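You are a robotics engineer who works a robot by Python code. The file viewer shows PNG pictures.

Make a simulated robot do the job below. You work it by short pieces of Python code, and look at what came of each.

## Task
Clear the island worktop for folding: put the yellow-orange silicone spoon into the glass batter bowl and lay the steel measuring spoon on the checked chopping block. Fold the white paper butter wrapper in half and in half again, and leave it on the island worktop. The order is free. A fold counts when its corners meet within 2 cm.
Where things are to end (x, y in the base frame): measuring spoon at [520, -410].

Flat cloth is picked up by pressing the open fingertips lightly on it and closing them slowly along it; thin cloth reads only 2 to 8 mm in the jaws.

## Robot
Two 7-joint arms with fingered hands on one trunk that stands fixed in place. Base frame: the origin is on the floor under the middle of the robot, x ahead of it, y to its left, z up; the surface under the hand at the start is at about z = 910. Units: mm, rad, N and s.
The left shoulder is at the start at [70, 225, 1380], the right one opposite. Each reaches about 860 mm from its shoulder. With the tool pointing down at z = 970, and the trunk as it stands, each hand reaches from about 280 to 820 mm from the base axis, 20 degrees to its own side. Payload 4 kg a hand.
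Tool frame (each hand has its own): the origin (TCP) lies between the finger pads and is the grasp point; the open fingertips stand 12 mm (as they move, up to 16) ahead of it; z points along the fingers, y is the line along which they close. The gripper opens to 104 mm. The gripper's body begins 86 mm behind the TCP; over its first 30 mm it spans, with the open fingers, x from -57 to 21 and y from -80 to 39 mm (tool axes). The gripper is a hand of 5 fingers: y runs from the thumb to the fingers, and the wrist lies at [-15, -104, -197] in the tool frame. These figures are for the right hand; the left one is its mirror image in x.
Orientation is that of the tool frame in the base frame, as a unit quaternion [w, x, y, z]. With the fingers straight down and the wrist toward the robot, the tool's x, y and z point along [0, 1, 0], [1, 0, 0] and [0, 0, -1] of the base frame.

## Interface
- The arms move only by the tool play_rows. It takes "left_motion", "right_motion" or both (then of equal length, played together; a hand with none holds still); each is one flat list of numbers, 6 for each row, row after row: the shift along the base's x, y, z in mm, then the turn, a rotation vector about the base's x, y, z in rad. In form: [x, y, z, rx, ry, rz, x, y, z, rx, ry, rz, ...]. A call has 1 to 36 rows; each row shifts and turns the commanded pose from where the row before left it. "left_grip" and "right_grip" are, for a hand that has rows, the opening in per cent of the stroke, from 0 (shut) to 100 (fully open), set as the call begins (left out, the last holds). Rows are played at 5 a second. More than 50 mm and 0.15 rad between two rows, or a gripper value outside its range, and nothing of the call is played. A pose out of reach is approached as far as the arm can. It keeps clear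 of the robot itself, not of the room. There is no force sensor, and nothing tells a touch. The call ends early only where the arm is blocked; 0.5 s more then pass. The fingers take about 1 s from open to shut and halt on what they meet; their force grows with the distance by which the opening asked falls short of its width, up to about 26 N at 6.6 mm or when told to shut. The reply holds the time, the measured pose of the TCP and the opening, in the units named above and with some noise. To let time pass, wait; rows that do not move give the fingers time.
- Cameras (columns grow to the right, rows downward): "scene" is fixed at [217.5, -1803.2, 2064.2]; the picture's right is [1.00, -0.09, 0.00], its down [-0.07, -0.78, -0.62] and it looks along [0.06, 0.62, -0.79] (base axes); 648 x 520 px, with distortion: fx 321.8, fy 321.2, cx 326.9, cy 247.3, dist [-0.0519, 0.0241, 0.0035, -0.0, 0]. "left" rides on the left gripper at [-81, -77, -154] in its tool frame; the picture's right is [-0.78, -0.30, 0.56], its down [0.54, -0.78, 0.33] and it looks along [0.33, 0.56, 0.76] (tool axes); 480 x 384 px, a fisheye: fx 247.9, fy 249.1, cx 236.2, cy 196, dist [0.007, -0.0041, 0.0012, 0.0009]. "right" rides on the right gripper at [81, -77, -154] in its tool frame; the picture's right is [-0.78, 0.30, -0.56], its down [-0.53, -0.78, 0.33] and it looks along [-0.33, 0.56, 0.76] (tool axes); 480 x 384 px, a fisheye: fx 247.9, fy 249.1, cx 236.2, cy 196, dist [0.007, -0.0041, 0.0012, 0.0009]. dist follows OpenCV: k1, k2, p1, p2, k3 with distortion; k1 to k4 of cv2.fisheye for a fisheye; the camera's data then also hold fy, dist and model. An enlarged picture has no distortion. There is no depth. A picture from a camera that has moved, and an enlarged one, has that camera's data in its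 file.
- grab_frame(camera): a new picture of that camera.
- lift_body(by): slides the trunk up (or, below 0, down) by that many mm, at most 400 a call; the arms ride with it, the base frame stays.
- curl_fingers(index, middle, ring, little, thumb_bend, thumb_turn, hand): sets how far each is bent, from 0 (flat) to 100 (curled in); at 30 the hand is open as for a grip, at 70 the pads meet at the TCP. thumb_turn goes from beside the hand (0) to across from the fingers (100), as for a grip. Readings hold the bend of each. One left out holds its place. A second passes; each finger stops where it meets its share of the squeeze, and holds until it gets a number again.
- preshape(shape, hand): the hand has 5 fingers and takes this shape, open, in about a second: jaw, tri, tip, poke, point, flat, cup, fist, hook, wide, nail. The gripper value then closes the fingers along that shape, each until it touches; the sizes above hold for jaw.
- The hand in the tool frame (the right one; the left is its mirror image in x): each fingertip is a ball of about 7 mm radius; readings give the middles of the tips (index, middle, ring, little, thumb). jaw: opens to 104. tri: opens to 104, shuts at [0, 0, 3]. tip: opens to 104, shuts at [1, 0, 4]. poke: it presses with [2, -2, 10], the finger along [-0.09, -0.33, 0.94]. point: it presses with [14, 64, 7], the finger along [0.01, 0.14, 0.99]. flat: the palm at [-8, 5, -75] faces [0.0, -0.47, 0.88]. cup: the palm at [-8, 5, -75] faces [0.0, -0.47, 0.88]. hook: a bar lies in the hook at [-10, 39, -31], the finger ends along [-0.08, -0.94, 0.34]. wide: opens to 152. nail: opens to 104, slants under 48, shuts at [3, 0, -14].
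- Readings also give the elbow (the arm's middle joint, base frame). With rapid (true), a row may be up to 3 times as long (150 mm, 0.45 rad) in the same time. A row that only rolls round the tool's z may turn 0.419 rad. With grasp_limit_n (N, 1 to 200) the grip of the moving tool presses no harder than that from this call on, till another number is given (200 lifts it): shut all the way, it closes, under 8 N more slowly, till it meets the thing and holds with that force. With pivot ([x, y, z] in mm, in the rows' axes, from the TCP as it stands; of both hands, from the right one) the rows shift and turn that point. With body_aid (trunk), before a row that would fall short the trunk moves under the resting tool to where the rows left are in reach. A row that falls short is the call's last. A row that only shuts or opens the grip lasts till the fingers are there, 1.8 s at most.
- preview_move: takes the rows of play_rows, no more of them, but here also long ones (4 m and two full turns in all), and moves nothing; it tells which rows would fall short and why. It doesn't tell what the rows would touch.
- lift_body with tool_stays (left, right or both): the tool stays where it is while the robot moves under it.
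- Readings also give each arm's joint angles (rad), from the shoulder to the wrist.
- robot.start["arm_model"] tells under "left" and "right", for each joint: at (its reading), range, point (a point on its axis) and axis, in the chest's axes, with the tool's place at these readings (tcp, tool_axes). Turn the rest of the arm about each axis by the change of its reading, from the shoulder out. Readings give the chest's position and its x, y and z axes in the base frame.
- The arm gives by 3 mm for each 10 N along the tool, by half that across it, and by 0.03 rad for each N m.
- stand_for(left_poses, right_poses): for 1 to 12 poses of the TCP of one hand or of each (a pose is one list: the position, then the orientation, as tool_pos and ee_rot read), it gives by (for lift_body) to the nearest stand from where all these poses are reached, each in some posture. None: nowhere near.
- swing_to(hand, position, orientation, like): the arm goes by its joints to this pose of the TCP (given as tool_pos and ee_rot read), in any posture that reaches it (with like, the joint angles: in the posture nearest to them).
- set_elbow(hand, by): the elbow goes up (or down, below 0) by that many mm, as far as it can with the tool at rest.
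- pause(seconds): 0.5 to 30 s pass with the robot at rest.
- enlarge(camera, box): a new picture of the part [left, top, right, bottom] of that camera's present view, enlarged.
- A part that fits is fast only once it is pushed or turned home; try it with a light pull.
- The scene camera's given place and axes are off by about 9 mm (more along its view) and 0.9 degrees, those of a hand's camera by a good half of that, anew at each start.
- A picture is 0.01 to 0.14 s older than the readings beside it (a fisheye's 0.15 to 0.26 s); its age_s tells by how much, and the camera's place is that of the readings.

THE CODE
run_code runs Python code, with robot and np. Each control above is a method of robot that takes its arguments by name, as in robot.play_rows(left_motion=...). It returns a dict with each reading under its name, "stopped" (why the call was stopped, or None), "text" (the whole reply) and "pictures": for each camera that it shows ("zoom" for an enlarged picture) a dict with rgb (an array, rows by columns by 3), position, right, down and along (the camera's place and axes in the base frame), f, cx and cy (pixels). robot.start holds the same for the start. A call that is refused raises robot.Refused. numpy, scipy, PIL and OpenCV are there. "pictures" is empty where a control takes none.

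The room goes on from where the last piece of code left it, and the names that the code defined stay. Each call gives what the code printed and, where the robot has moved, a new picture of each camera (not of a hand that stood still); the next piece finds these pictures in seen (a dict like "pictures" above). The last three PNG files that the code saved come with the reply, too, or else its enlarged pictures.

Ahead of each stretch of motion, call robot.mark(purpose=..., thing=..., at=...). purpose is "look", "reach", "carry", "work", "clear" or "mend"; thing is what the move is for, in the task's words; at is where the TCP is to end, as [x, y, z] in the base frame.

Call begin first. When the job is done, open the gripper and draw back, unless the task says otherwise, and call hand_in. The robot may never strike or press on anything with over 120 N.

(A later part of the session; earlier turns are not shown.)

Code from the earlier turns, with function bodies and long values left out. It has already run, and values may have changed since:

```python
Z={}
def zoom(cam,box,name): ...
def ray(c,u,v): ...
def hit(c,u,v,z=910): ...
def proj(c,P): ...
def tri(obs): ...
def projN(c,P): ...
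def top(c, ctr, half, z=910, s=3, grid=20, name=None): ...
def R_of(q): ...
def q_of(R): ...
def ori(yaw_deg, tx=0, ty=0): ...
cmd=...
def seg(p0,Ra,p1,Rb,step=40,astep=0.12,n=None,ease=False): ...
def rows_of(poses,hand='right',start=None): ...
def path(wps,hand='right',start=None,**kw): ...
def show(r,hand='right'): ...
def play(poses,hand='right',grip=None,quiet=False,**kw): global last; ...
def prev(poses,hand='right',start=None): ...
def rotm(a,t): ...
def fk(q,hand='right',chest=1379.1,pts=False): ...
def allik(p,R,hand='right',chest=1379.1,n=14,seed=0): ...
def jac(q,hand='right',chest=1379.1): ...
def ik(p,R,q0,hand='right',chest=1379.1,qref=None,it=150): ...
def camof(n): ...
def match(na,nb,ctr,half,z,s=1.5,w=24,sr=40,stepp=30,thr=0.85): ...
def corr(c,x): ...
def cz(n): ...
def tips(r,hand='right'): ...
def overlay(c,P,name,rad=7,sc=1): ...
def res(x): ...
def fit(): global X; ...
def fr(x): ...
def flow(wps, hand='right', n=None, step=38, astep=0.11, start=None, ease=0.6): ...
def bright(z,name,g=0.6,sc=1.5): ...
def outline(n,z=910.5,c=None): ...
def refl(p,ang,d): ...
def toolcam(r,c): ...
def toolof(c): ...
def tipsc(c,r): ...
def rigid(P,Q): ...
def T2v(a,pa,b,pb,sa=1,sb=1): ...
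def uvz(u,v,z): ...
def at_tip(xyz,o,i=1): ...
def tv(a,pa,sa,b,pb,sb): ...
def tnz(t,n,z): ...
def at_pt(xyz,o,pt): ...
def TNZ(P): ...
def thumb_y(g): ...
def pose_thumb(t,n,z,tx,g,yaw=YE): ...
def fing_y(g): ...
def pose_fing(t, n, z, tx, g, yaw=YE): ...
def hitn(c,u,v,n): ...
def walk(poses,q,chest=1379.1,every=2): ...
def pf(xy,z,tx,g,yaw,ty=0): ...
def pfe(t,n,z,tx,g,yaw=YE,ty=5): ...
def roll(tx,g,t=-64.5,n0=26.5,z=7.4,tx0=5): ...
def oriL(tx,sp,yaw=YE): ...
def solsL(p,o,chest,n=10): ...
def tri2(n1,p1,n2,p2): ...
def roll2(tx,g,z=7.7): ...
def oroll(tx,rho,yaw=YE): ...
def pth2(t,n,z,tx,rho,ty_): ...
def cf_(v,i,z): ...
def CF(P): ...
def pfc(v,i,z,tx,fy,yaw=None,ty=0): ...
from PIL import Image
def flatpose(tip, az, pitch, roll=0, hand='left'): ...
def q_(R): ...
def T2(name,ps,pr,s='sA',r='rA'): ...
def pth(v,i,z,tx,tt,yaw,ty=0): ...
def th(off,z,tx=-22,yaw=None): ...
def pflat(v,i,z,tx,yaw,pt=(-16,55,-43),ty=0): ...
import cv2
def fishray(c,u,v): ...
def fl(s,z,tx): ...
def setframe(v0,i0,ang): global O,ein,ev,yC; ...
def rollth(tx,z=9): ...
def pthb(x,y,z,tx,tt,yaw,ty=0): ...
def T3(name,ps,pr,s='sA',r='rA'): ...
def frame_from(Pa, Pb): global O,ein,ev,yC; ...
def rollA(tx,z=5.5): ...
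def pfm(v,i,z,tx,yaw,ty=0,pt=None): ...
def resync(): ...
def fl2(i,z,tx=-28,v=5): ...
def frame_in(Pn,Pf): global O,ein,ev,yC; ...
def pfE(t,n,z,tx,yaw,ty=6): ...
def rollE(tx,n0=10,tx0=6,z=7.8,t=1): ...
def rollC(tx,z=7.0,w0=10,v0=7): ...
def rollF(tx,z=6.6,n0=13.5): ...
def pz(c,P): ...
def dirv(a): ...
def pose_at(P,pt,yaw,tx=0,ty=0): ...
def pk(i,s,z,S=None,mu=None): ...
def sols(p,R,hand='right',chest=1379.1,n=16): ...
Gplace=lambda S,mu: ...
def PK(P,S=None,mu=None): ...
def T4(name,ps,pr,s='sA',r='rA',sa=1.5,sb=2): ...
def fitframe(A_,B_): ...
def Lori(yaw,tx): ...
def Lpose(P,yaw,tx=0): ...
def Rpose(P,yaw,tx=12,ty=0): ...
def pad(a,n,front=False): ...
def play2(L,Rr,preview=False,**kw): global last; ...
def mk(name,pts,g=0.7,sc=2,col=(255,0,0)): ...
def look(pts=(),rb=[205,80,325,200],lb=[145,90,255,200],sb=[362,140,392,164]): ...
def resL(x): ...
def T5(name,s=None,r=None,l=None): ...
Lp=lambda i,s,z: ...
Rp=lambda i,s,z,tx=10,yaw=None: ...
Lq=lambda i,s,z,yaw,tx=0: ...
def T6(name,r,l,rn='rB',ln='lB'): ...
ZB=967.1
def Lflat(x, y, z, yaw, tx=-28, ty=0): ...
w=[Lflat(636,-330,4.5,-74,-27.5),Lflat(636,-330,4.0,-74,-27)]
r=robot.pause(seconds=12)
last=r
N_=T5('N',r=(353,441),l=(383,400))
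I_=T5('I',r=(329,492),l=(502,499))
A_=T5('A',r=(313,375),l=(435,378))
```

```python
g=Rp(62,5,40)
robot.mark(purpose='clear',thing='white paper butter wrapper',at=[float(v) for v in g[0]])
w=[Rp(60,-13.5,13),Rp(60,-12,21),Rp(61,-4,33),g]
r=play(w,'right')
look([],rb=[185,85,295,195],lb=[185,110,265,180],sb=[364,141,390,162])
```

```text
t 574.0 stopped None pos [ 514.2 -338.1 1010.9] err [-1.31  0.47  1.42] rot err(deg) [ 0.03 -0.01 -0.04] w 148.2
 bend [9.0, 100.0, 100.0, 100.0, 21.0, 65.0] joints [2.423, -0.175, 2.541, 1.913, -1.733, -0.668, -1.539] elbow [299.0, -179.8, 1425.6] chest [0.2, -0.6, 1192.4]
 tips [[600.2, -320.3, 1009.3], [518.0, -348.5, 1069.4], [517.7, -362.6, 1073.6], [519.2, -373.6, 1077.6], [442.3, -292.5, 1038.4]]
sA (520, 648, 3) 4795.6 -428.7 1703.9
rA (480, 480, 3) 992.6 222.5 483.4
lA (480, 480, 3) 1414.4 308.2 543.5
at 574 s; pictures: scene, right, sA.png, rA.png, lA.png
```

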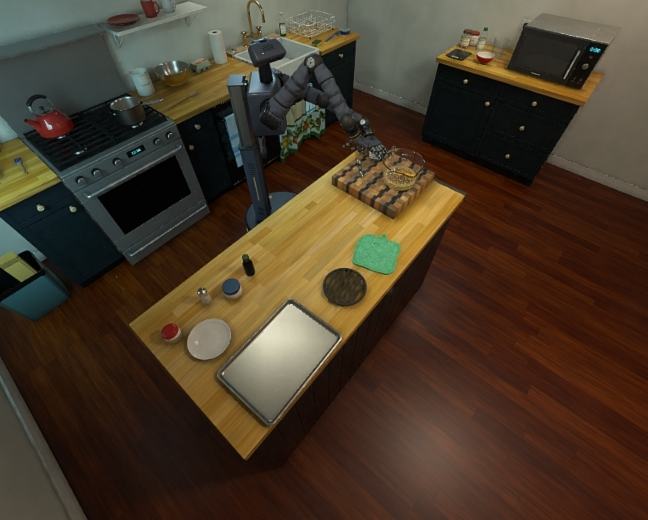

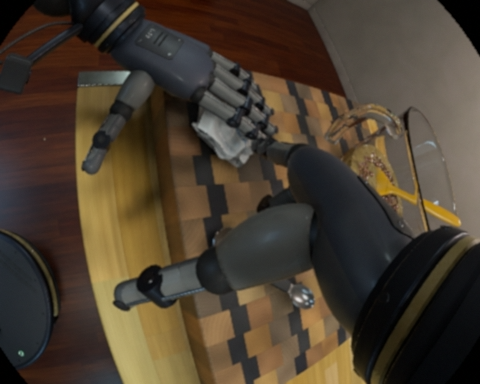

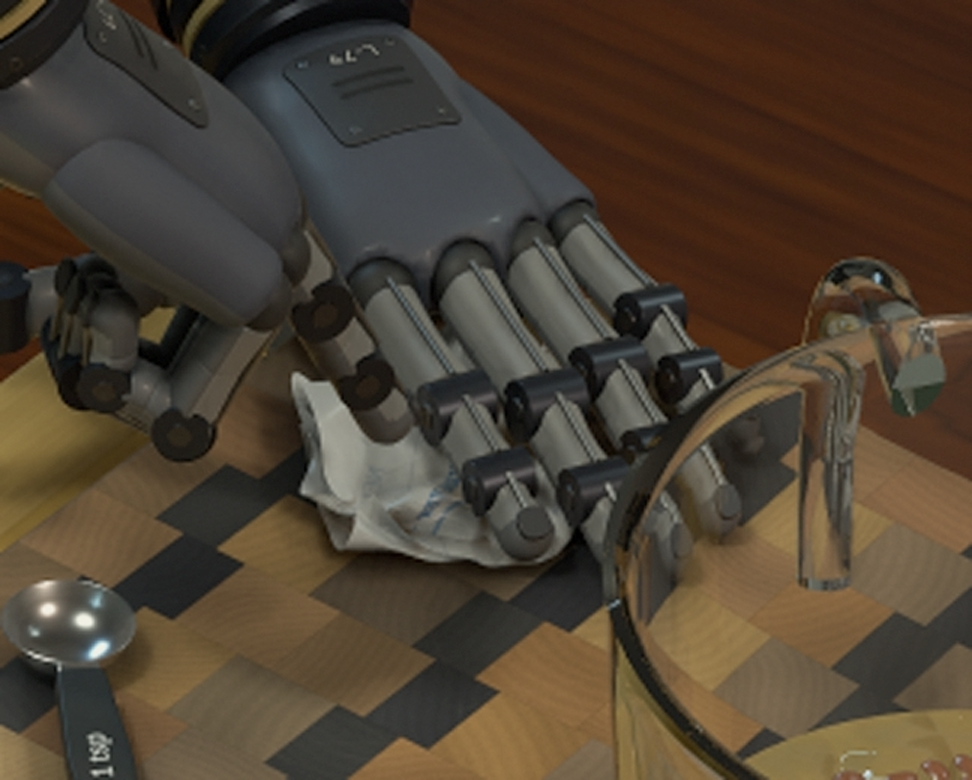

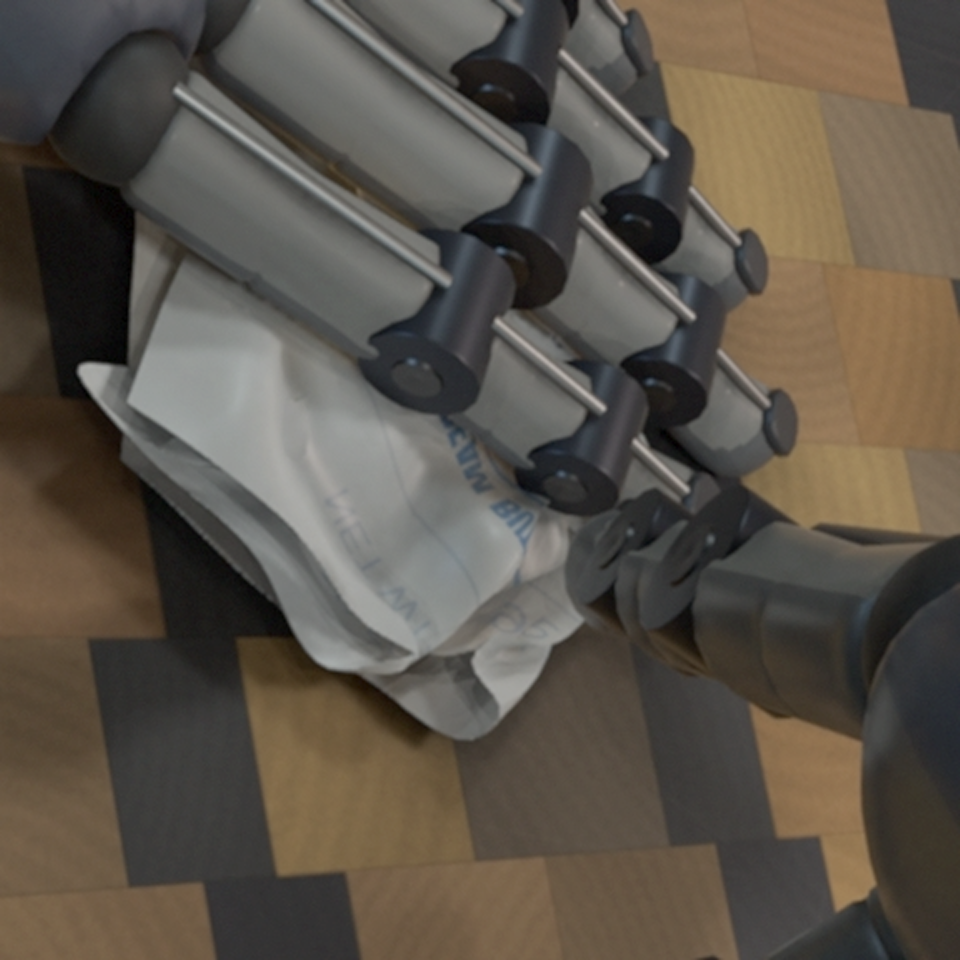

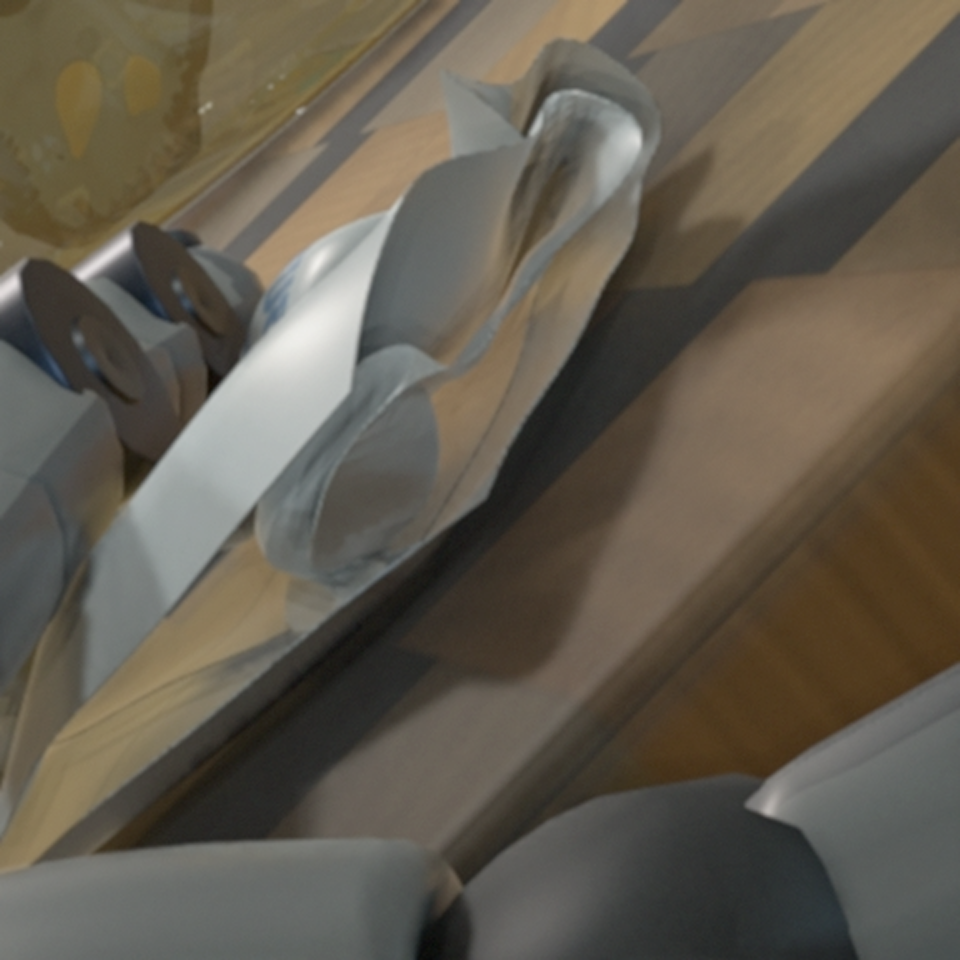

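```python
g=Lflat(640,-326,48,-73,-26)
robot.mark(purpose='clear',thing='white paper butter wrapper',at=[float(v) for v in g[0]])
w=[Lflat(636,-330,8,-74,-27.5),Lflat(636,-330,13,-74,-27.5),Lflat(636,-330,20,-74,-27.5),Lflat(637,-329,29,-74,-27),Lflat(639,-327,39,-73.5,-26.5),g]
r=play(w,'left')
look([],rb=[175,65,295,185],lb=[170,125,280,235],sb=[364,141,390,162])
```

```text
t 575.6 stopped None pos [ 629.7 -249.4  950.8] err [-0.34  0.24  0.64] rot err(deg) [ 0.09 -0.15 -0.32] w 159.3
 bend [0.0, 0.0, 0.0, 0.0, 22.0, 4.0] joints [1.335, -0.147, -1.499, 0.749, 2.059, -0.518, -0.836] elbow [383.1, 157.1, 1114.7] chest [0.6, -0.8, 1192.4]
 tips [[639.3, -324.4, 1015.7], [663.8, -329.7, 1013.8], [683.3, -314.8, 1015.5], [696.5, -283.1, 1016.7], [506.9, -214.8, 1009.5]]
sA (520, 648, 3) 4795.6 -428.7 1703.9
rA (480, 480, 3) 875.0 244.8 518.5
lA (480, 480, 3) 1033.8 290.4 311.4
at 576 s; pictures: scene, left, sA.png, rA.png, lA.png
```

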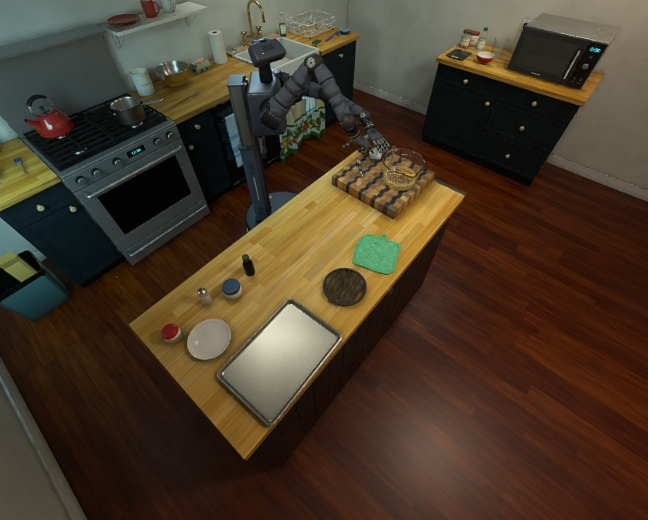

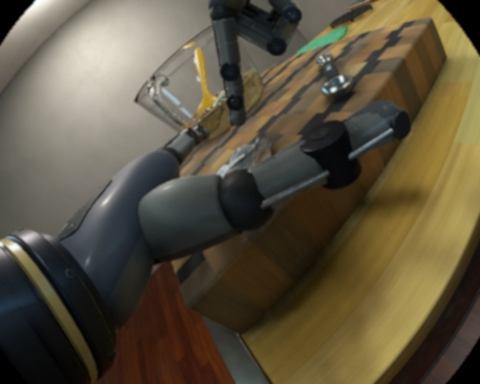

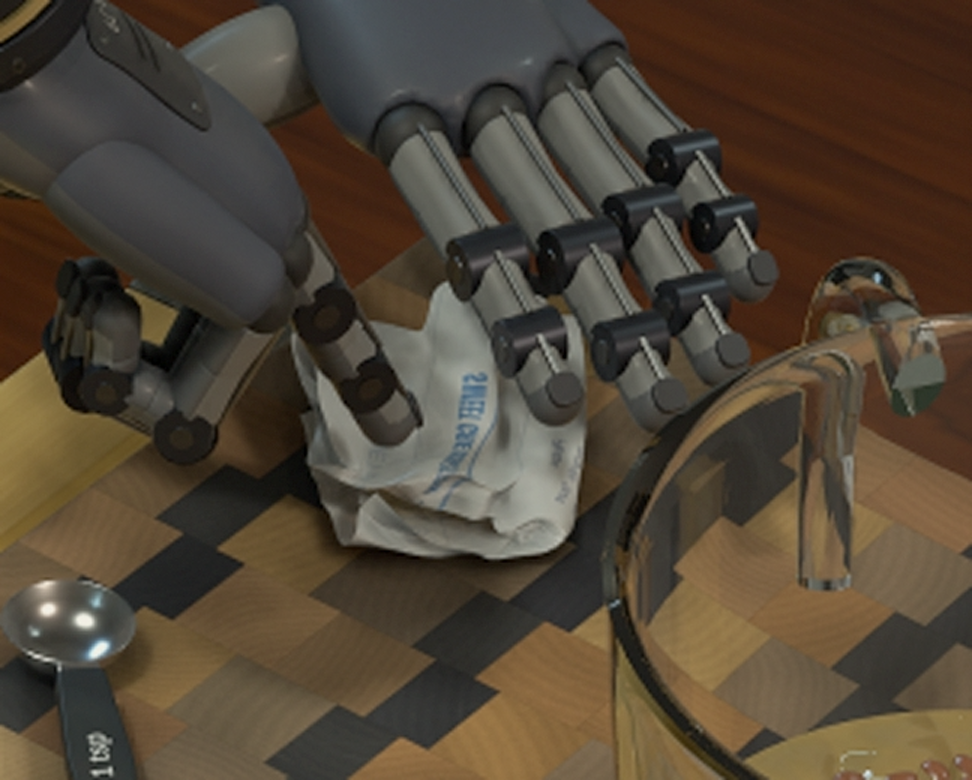

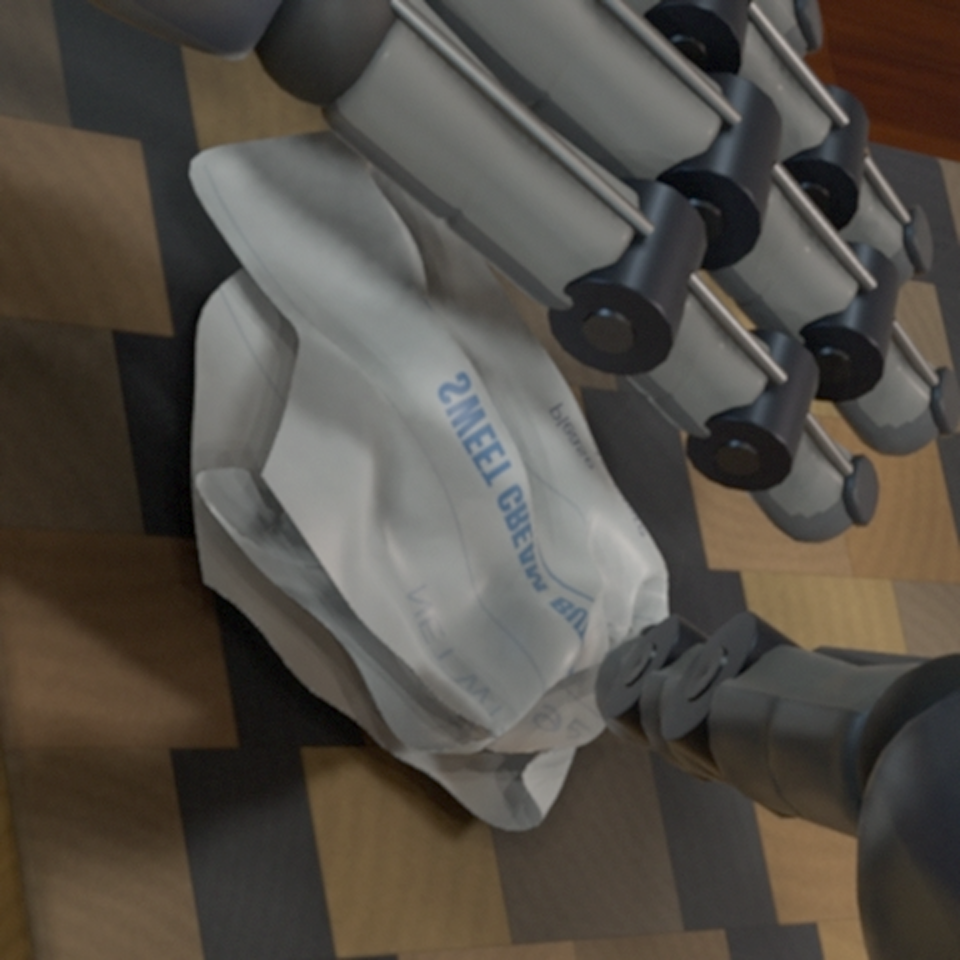

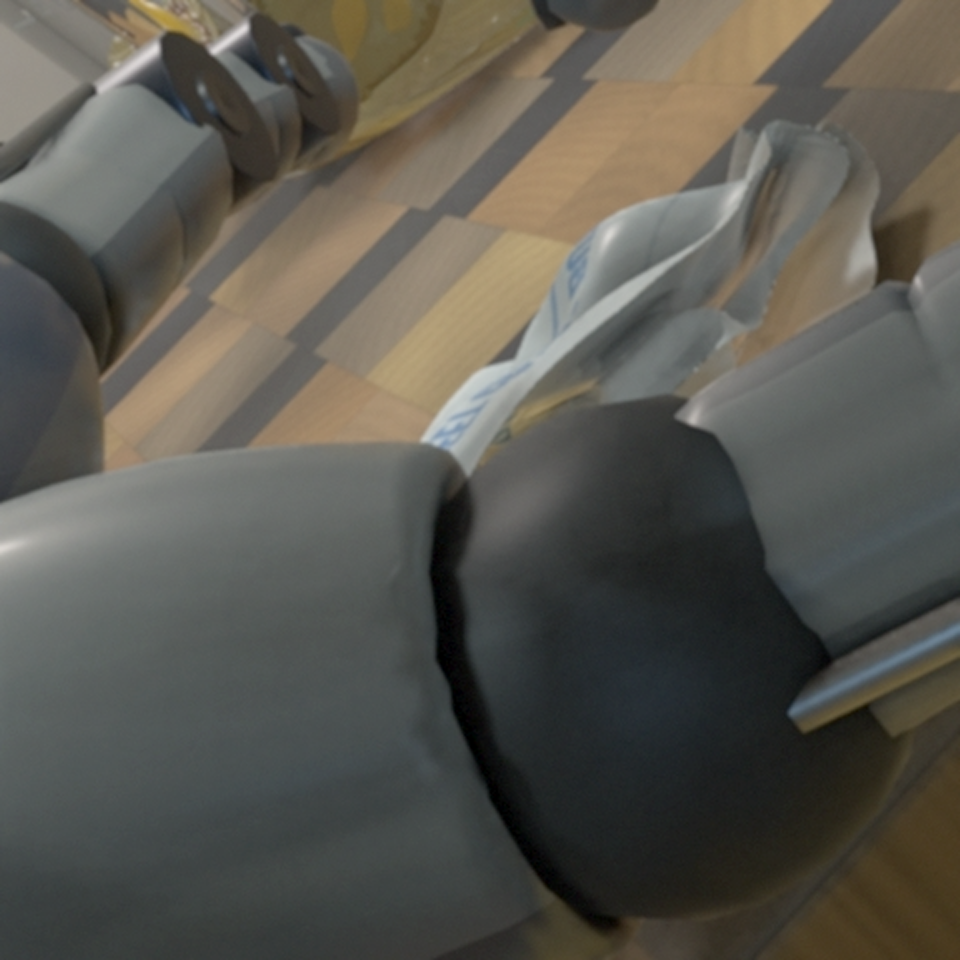

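```python
look([],rb=[190,105,245,165],lb=[215,130,275,190],sb=[368,146,384,158])
```

```text
sA (520, 648, 3) 4795.6 -413.3 1695.6
rA (480, 480, 3) 1790.6 383.3 697.9
lA (480, 480, 3) 1790.6 174.1 505.9
at 576 s; pictures: sA.png, rA.png, lA.png
```

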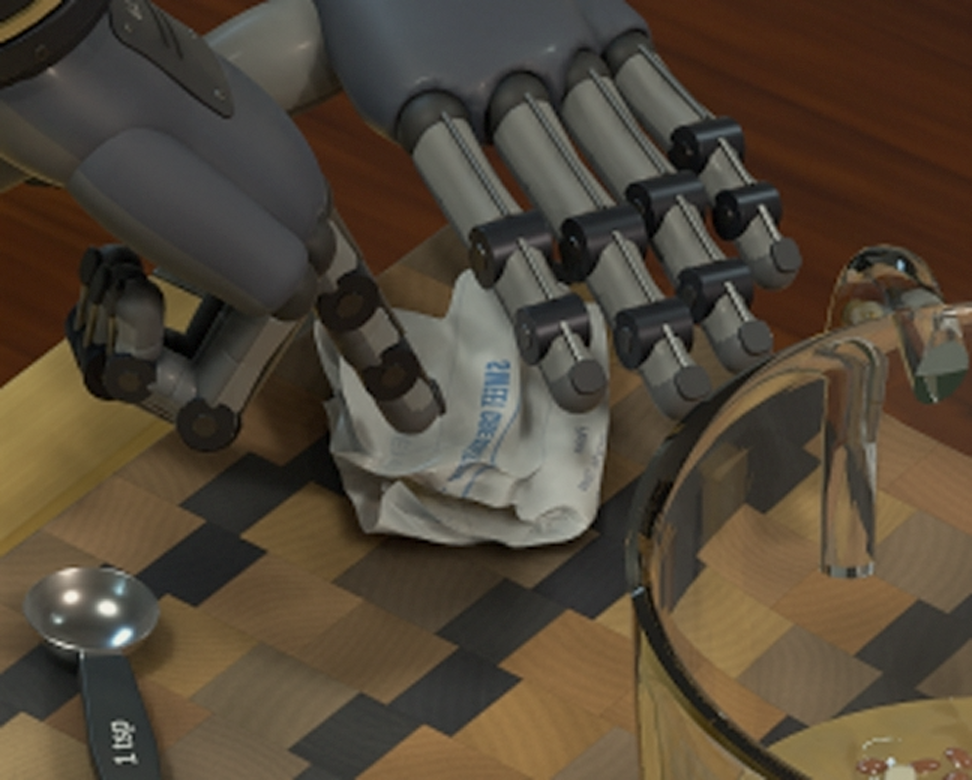

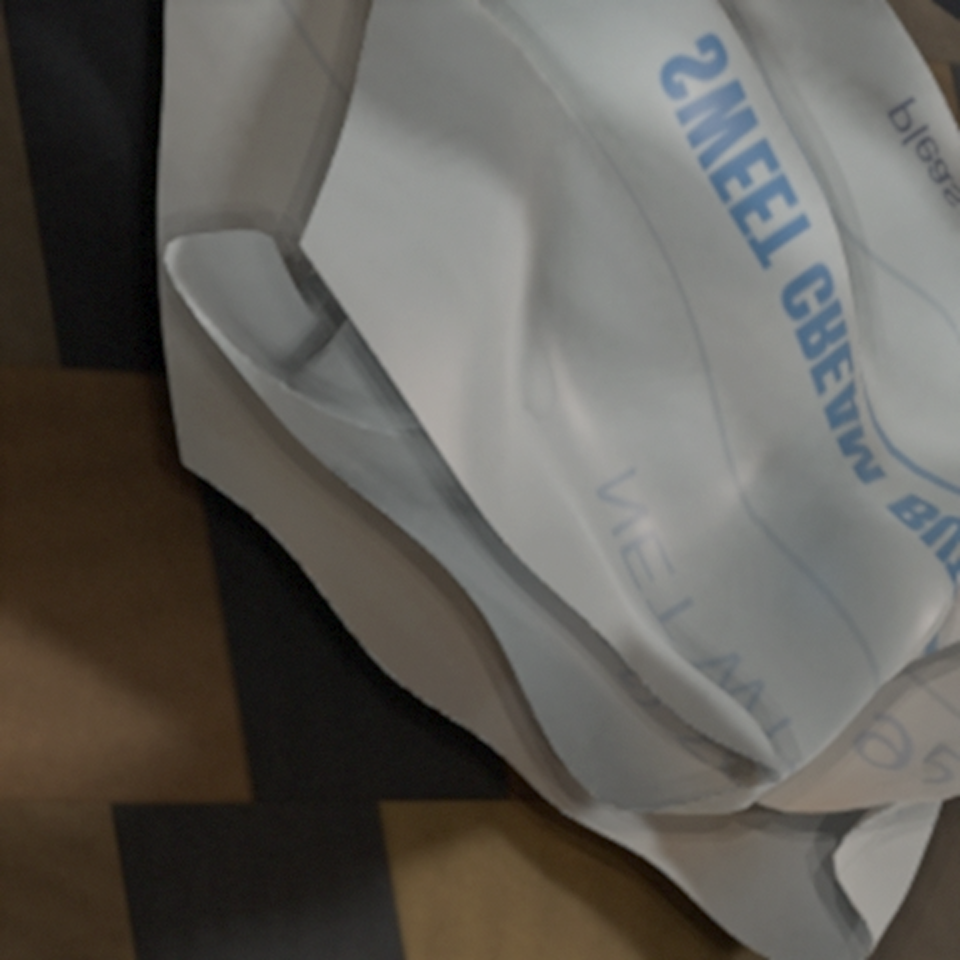

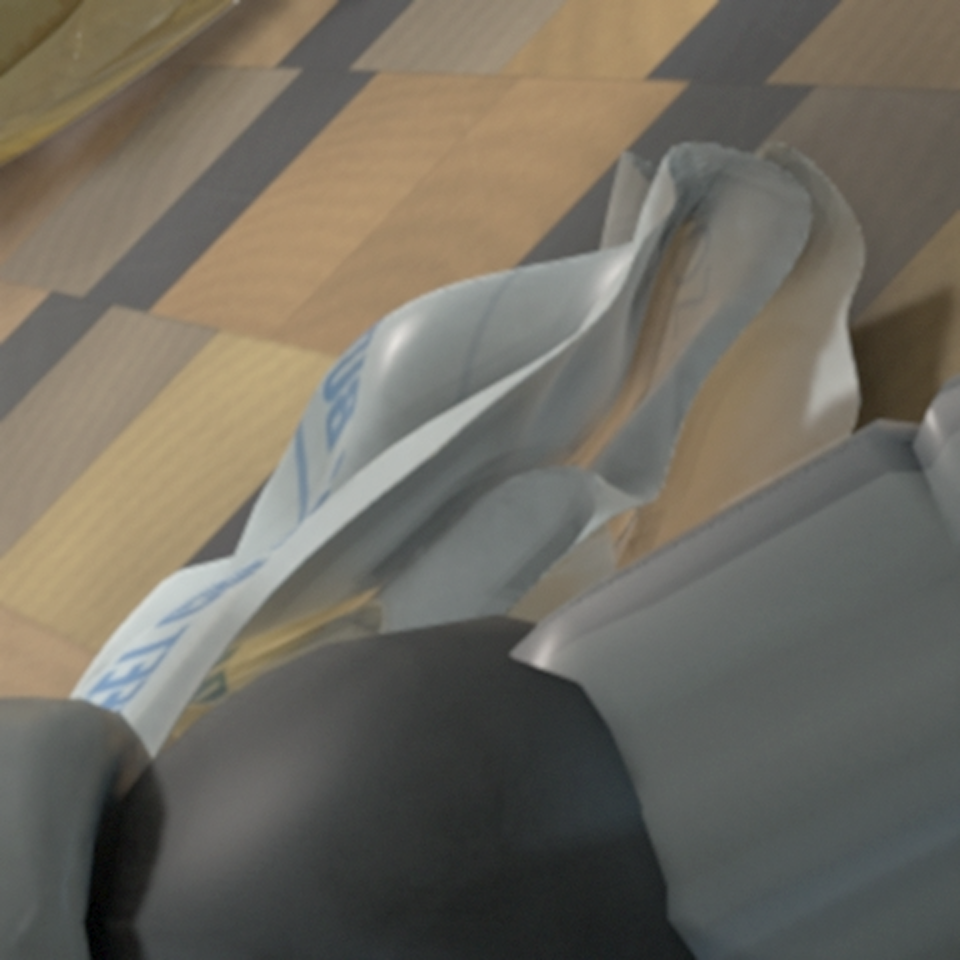

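```python
def epi(rpx,names=('lA','sA'),zs=range(0,50,5),src='rA'):
    for nm in names:
        sc=2 if nm!='sA' else 1.5
        im=np.array(Image.open(nm+'.png'))
        for k,px in enumerate(rpx):
            for z in zs:
                P=hit(cz(src),px[0]/2,px[1]/2,ZB+z); u,v=pz(cz(nm),P)*sc
                col=[(255,0,0),(0,160,0),(0,0,255),(255,0,255)][k]
                cv2.circle(im,(int(u),int(v)),2,col,-1)
                if z%10==0: cv2.putText(im,str(z),(int(u)+3,int(v)-3),0,0.45,col,1)
        Image.fromarray(im).save(nm+'_e.png')
epi([(300,244),(182,462),(168,248)])
```

```text
at 576 s; pictures: lA_e.png, sA_e.png
```

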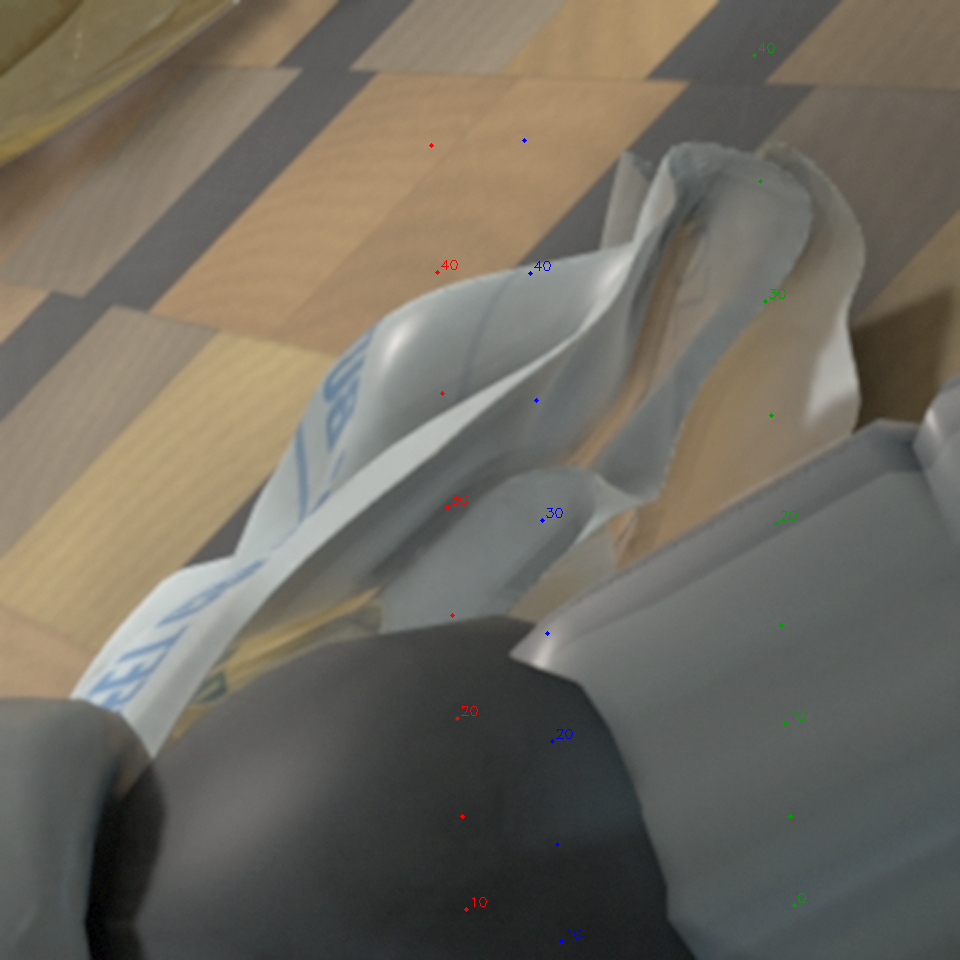

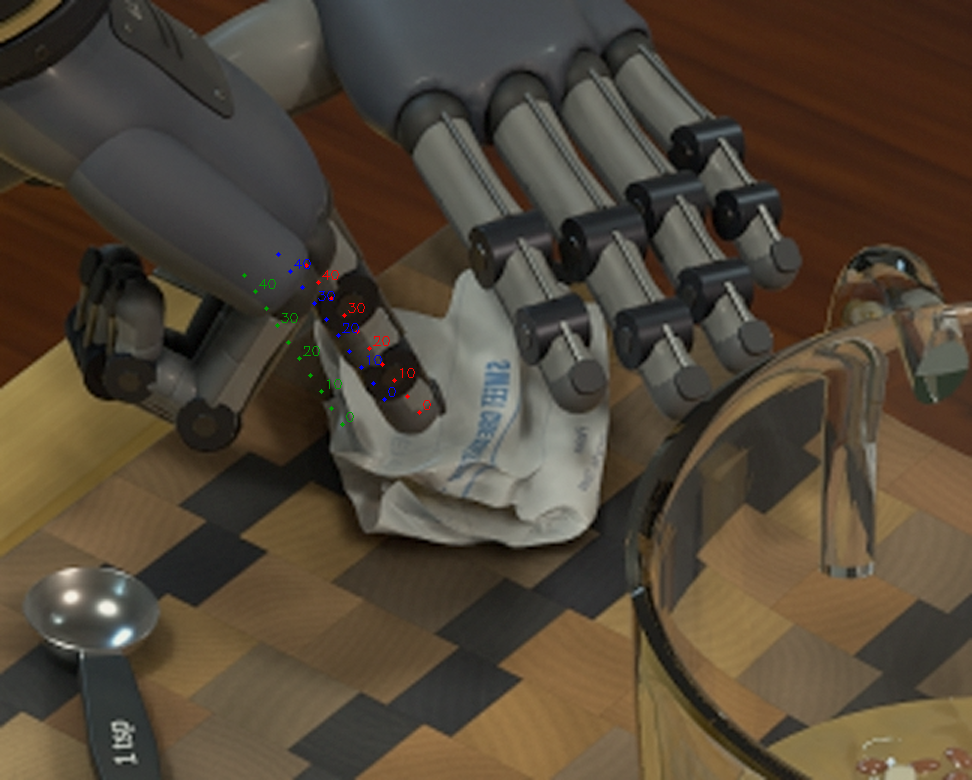

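```python
look([],rb=[195,75,275,175],lb=[205,130,285,200],sb=[368,146,384,158])
z=Z['sA']; im=(255*(z['rgb']/255.)**0.8).astype('uint8')[150:390,190:430]; Image.fromarray(cv2.resize(im,None,fx=4,fy=4,interpolation=cv2.INTER_CUBIC)).save('sC.png')
```

```text
sA (520, 648, 3) 4795.6 -413.3 1695.6
rA (480, 480, 3) 1071.0 245.6 570.1
lA (480, 480, 3) 1438.7 186.3 425.8
at 576 s; pictures: rA.png, lA.png, sC.png
```

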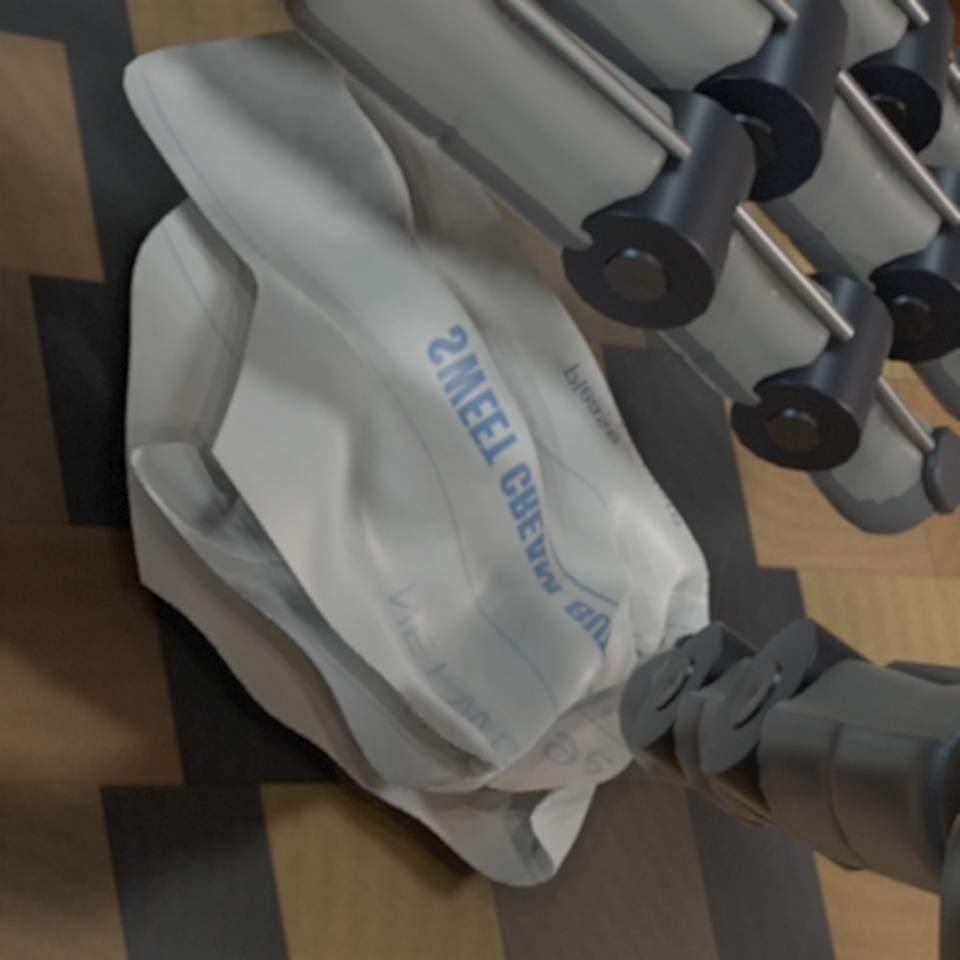

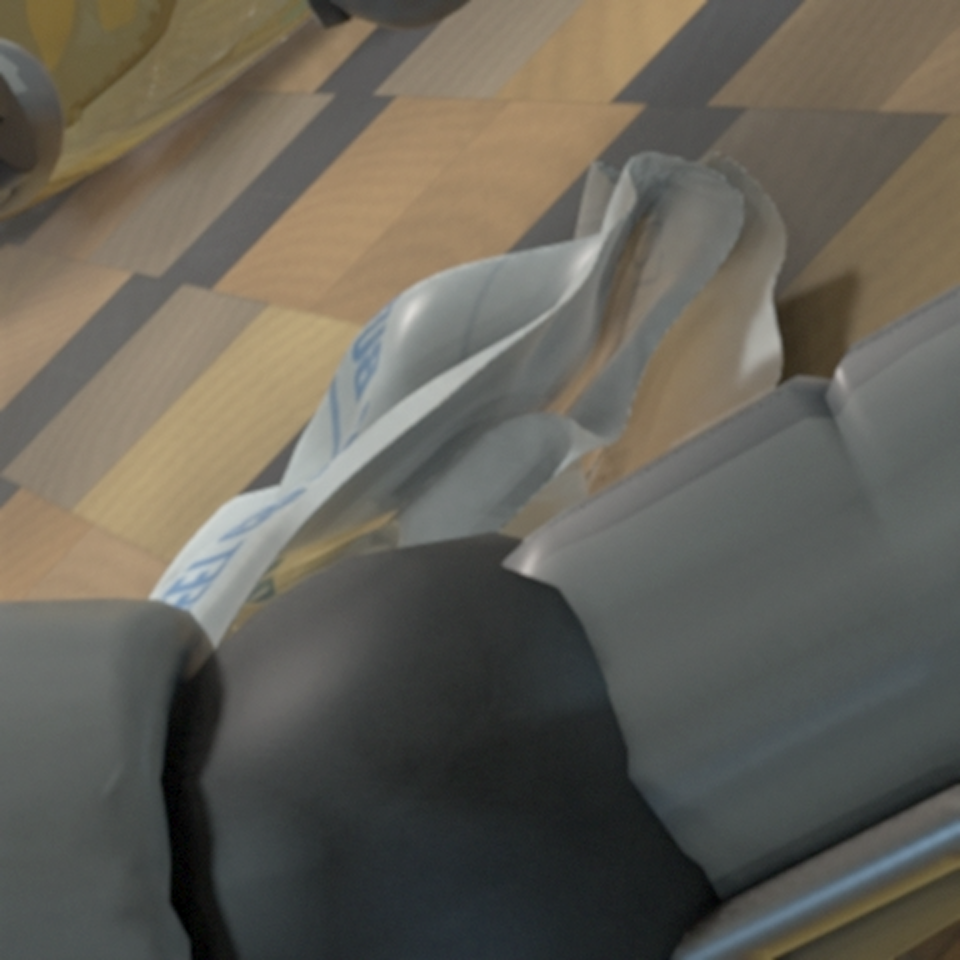

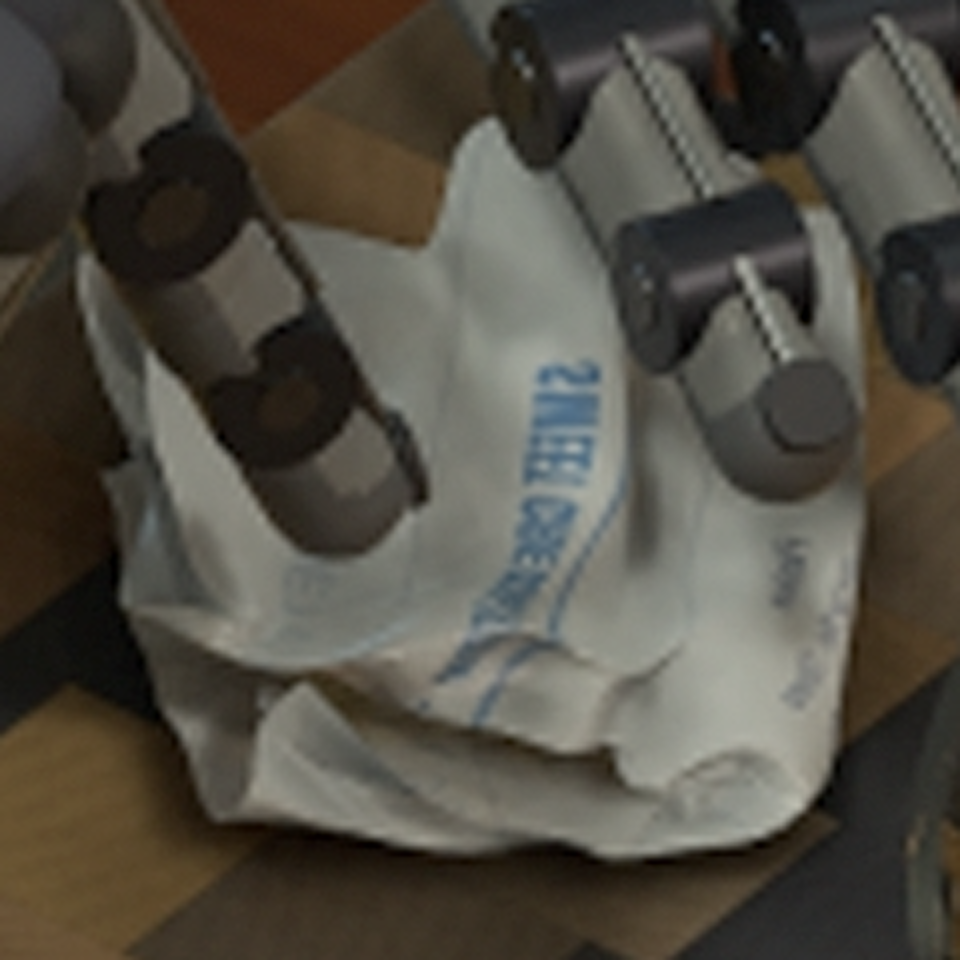

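```python
def TC(name,s,r,x0=190,y0=150):
    P,e=tri([(cz('sA'),x0+s[0]/4,y0+s[1]/4),(cz('rA'),r[0]/2,r[1]/2)]); print(name,np.round(P,1),'pk',np.round(PK(P),1),e); return P
TC('S',(567,378),(447,345))
TC('T',(555,480),(497,452))
TC('C',(548,510),(515,478))
TC('M',(505,590),(547,578))
TC('p',(790,545),(573,373))
TC('e',(785,605),(612,435))
TC('L',(485,122),(130,68))
TC('M',(425,250),(255,280))
TC('A',(85,260),(135,458))
TC('I',(105,475),(141,580))
TC('c2',(225,820),(525,885))
TC('pk',(300,685),(535,815))
TC('root top',(270,665),(497,765))
TC('N of NET',(300,500),(402,597))
```

```text
S [ 632.6 -282.4  989.2] pk [ 36.6 -37.7  22.1] [0.8 0.8]
T [ 629.3 -294.3  986.2] pk [ 38.2 -25.5  19.1] [0.4 0.4]
C [ 628.3 -297.8  985.8] pk [ 38.7 -21.8  18.7] [0.8 0.8]
M [ 622.4 -307.7  984.1] pk [ 43.2 -11.1  17. ] [0.5 0.5]
p [ 652.1 -297.   979.8] pk [ 15.3 -25.9  12.7] [0.7 0.7]
e [ 650.  -305.4  979.1] pk [ 16.2 -17.3  12. ] [0.6 0.6]
L [ 633.  -238.1  986.6] pk [ 42.4 -81.6  19.5] [0.3 0.3]
M [ 622.1 -261.9  988.9] pk [ 49.9 -56.5  21.8] [0.3 0.3]
A [ 589.9 -264.6  992.8] pk [ 81.4 -49.3  25.7] [1. 1.]
I [ 591.9 -272.6  974.2] pk [ 78.3 -41.7   7.1] [0.5 0.5]
c2 [ 593.7 -327.7  975.2] pk [68.8 12.6  8.1] [0.7 0.7]
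pk [ 598.9 -321.8  983.8] pk [64.5  6.1 16.7] [1.6 1.6]
root top [ 599.  -315.3  982.7] pk [65.3 -0.4 15.6] [0.3 0.3]
N of NET [ 605.  -295.1  986.2] pk [ 62.1 -21.2  19.1] [0.3 0.3]
at 576 s; pictures: none, as the robot has not moved
```

```python
Lw=[Lflat(630,-326,50,-74,-27),Lflat(615,-328,48,-74,-27.5),Lflat(611,-328,36,-74,-27.5),Lflat(608,-328,22,-74,-27.5),Lflat(607,-328,12,-74,-27.5)]
LP_=[cmd['left'],cmd['left']]+flow(Lw,'left',step=12)+[Lflat(607,-328,8,-74,-27.5),Lflat(607,-328,5,-74,-27.5),Lflat(607,-328,3,-74,-27)]
RP_=flow([Rp(66,20,58),Rp(76,36,80)],'right',n=5)
RP_=pad(RP_,len(LP_))
print(len(LP_)); r=play2(LP_,RP_,preview=True)
```

```text
12
every row is in reach
left fingertips at the last pose, as now bent (base frame): [[607.0, -327.0, 972.0], [631.0, -332.0, 972.0], [651.0, -317.0, 972.0], [664.0, -285.0, 974.0], [475.0, -214.0, 965.0]]
right fingertips at the last pose, as now bent (base frame): [[582.0, -350.0, 1048.0], [500.0, -377.0, 1109.0], [500.0, -392.0, 1113.0], [501.0, -403.0, 1118.0], [425.0, -322.0, 1078.0]]
at 576 s; pictures: scene
```

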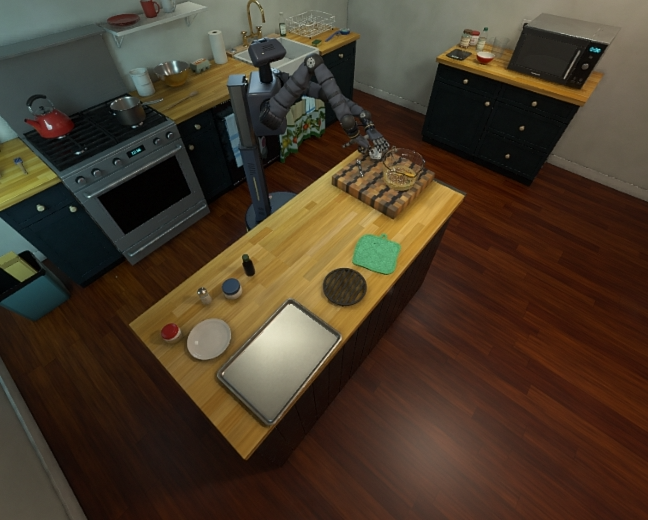

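```python
robot.mark(purpose='work',thing='white paper butter wrapper',at=[float(v) for v in LP_[-1][0]])
r=play2(LP_,RP_)
print(np.round(tips(r,'left')-[0,0,ZB],1).tolist())
look([],rb=[165,65,275,175],lb=[185,110,265,180],sb=[364,141,390,162])
```

```text
t 578.3 stopped None pos [ 596.6 -253.4  909.8] err [-2.08 -0.85  4.47] rot err(deg) [-0.77 -0.37  0.14] w 159.8
 bend [0.0, 0.0, 0.0, 0.0, 22.0, 4.0] joints [1.243, -0.091, -1.525, 0.892, 1.991, -0.401, -0.812] elbow [379.4, 176.0, 1087.4] chest [-0.5, 0.9, 1191.4]
 tips [[606.0, -327.9, 978.1], [630.4, -331.4, 979.3], [649.7, -316.5, 978.8], [663.8, -285.5, 977.8], [473.7, -215.9, 966.3]]
t 578.3 stopped None pos [ 496.  -366.6 1050. ] err [-1.33  0.72  0.52] rot err(deg) [ 0.12 -0.09  0.03] w 148.2
 bend [9.0, 100.0, 100.0, 100.0, 21.0, 65.0] joints [2.574, -0.056, 2.552, 1.918, -1.997, -0.63, -1.428] elbow [259.9, -216.9, 1462.6] chest [-0.5, 0.9, 1191.4]
 tips [[582.0, -348.7, 1048.6], [499.7, -377.1, 1108.5], [499.5, -391.2, 1112.7], [500.9, -402.2, 1116.6], [424.0, -321.1, 1077.4]]
[[606.0, -327.9, 11.0], [630.4, -331.4, 12.2], [649.7, -316.5, 11.7], [663.8, -285.5, 10.7], [473.7, -215.9, -0.8]]
sA (520, 648, 3) 4795.6 -428.7 1703.9
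rA (480, 480, 3) 936.2 311.2 559.2
lA (480, 480, 3) 1414.4 308.2 543.5
at 578 s; pictures: scene, right, left, sA.png, rA.png, lA.png
```

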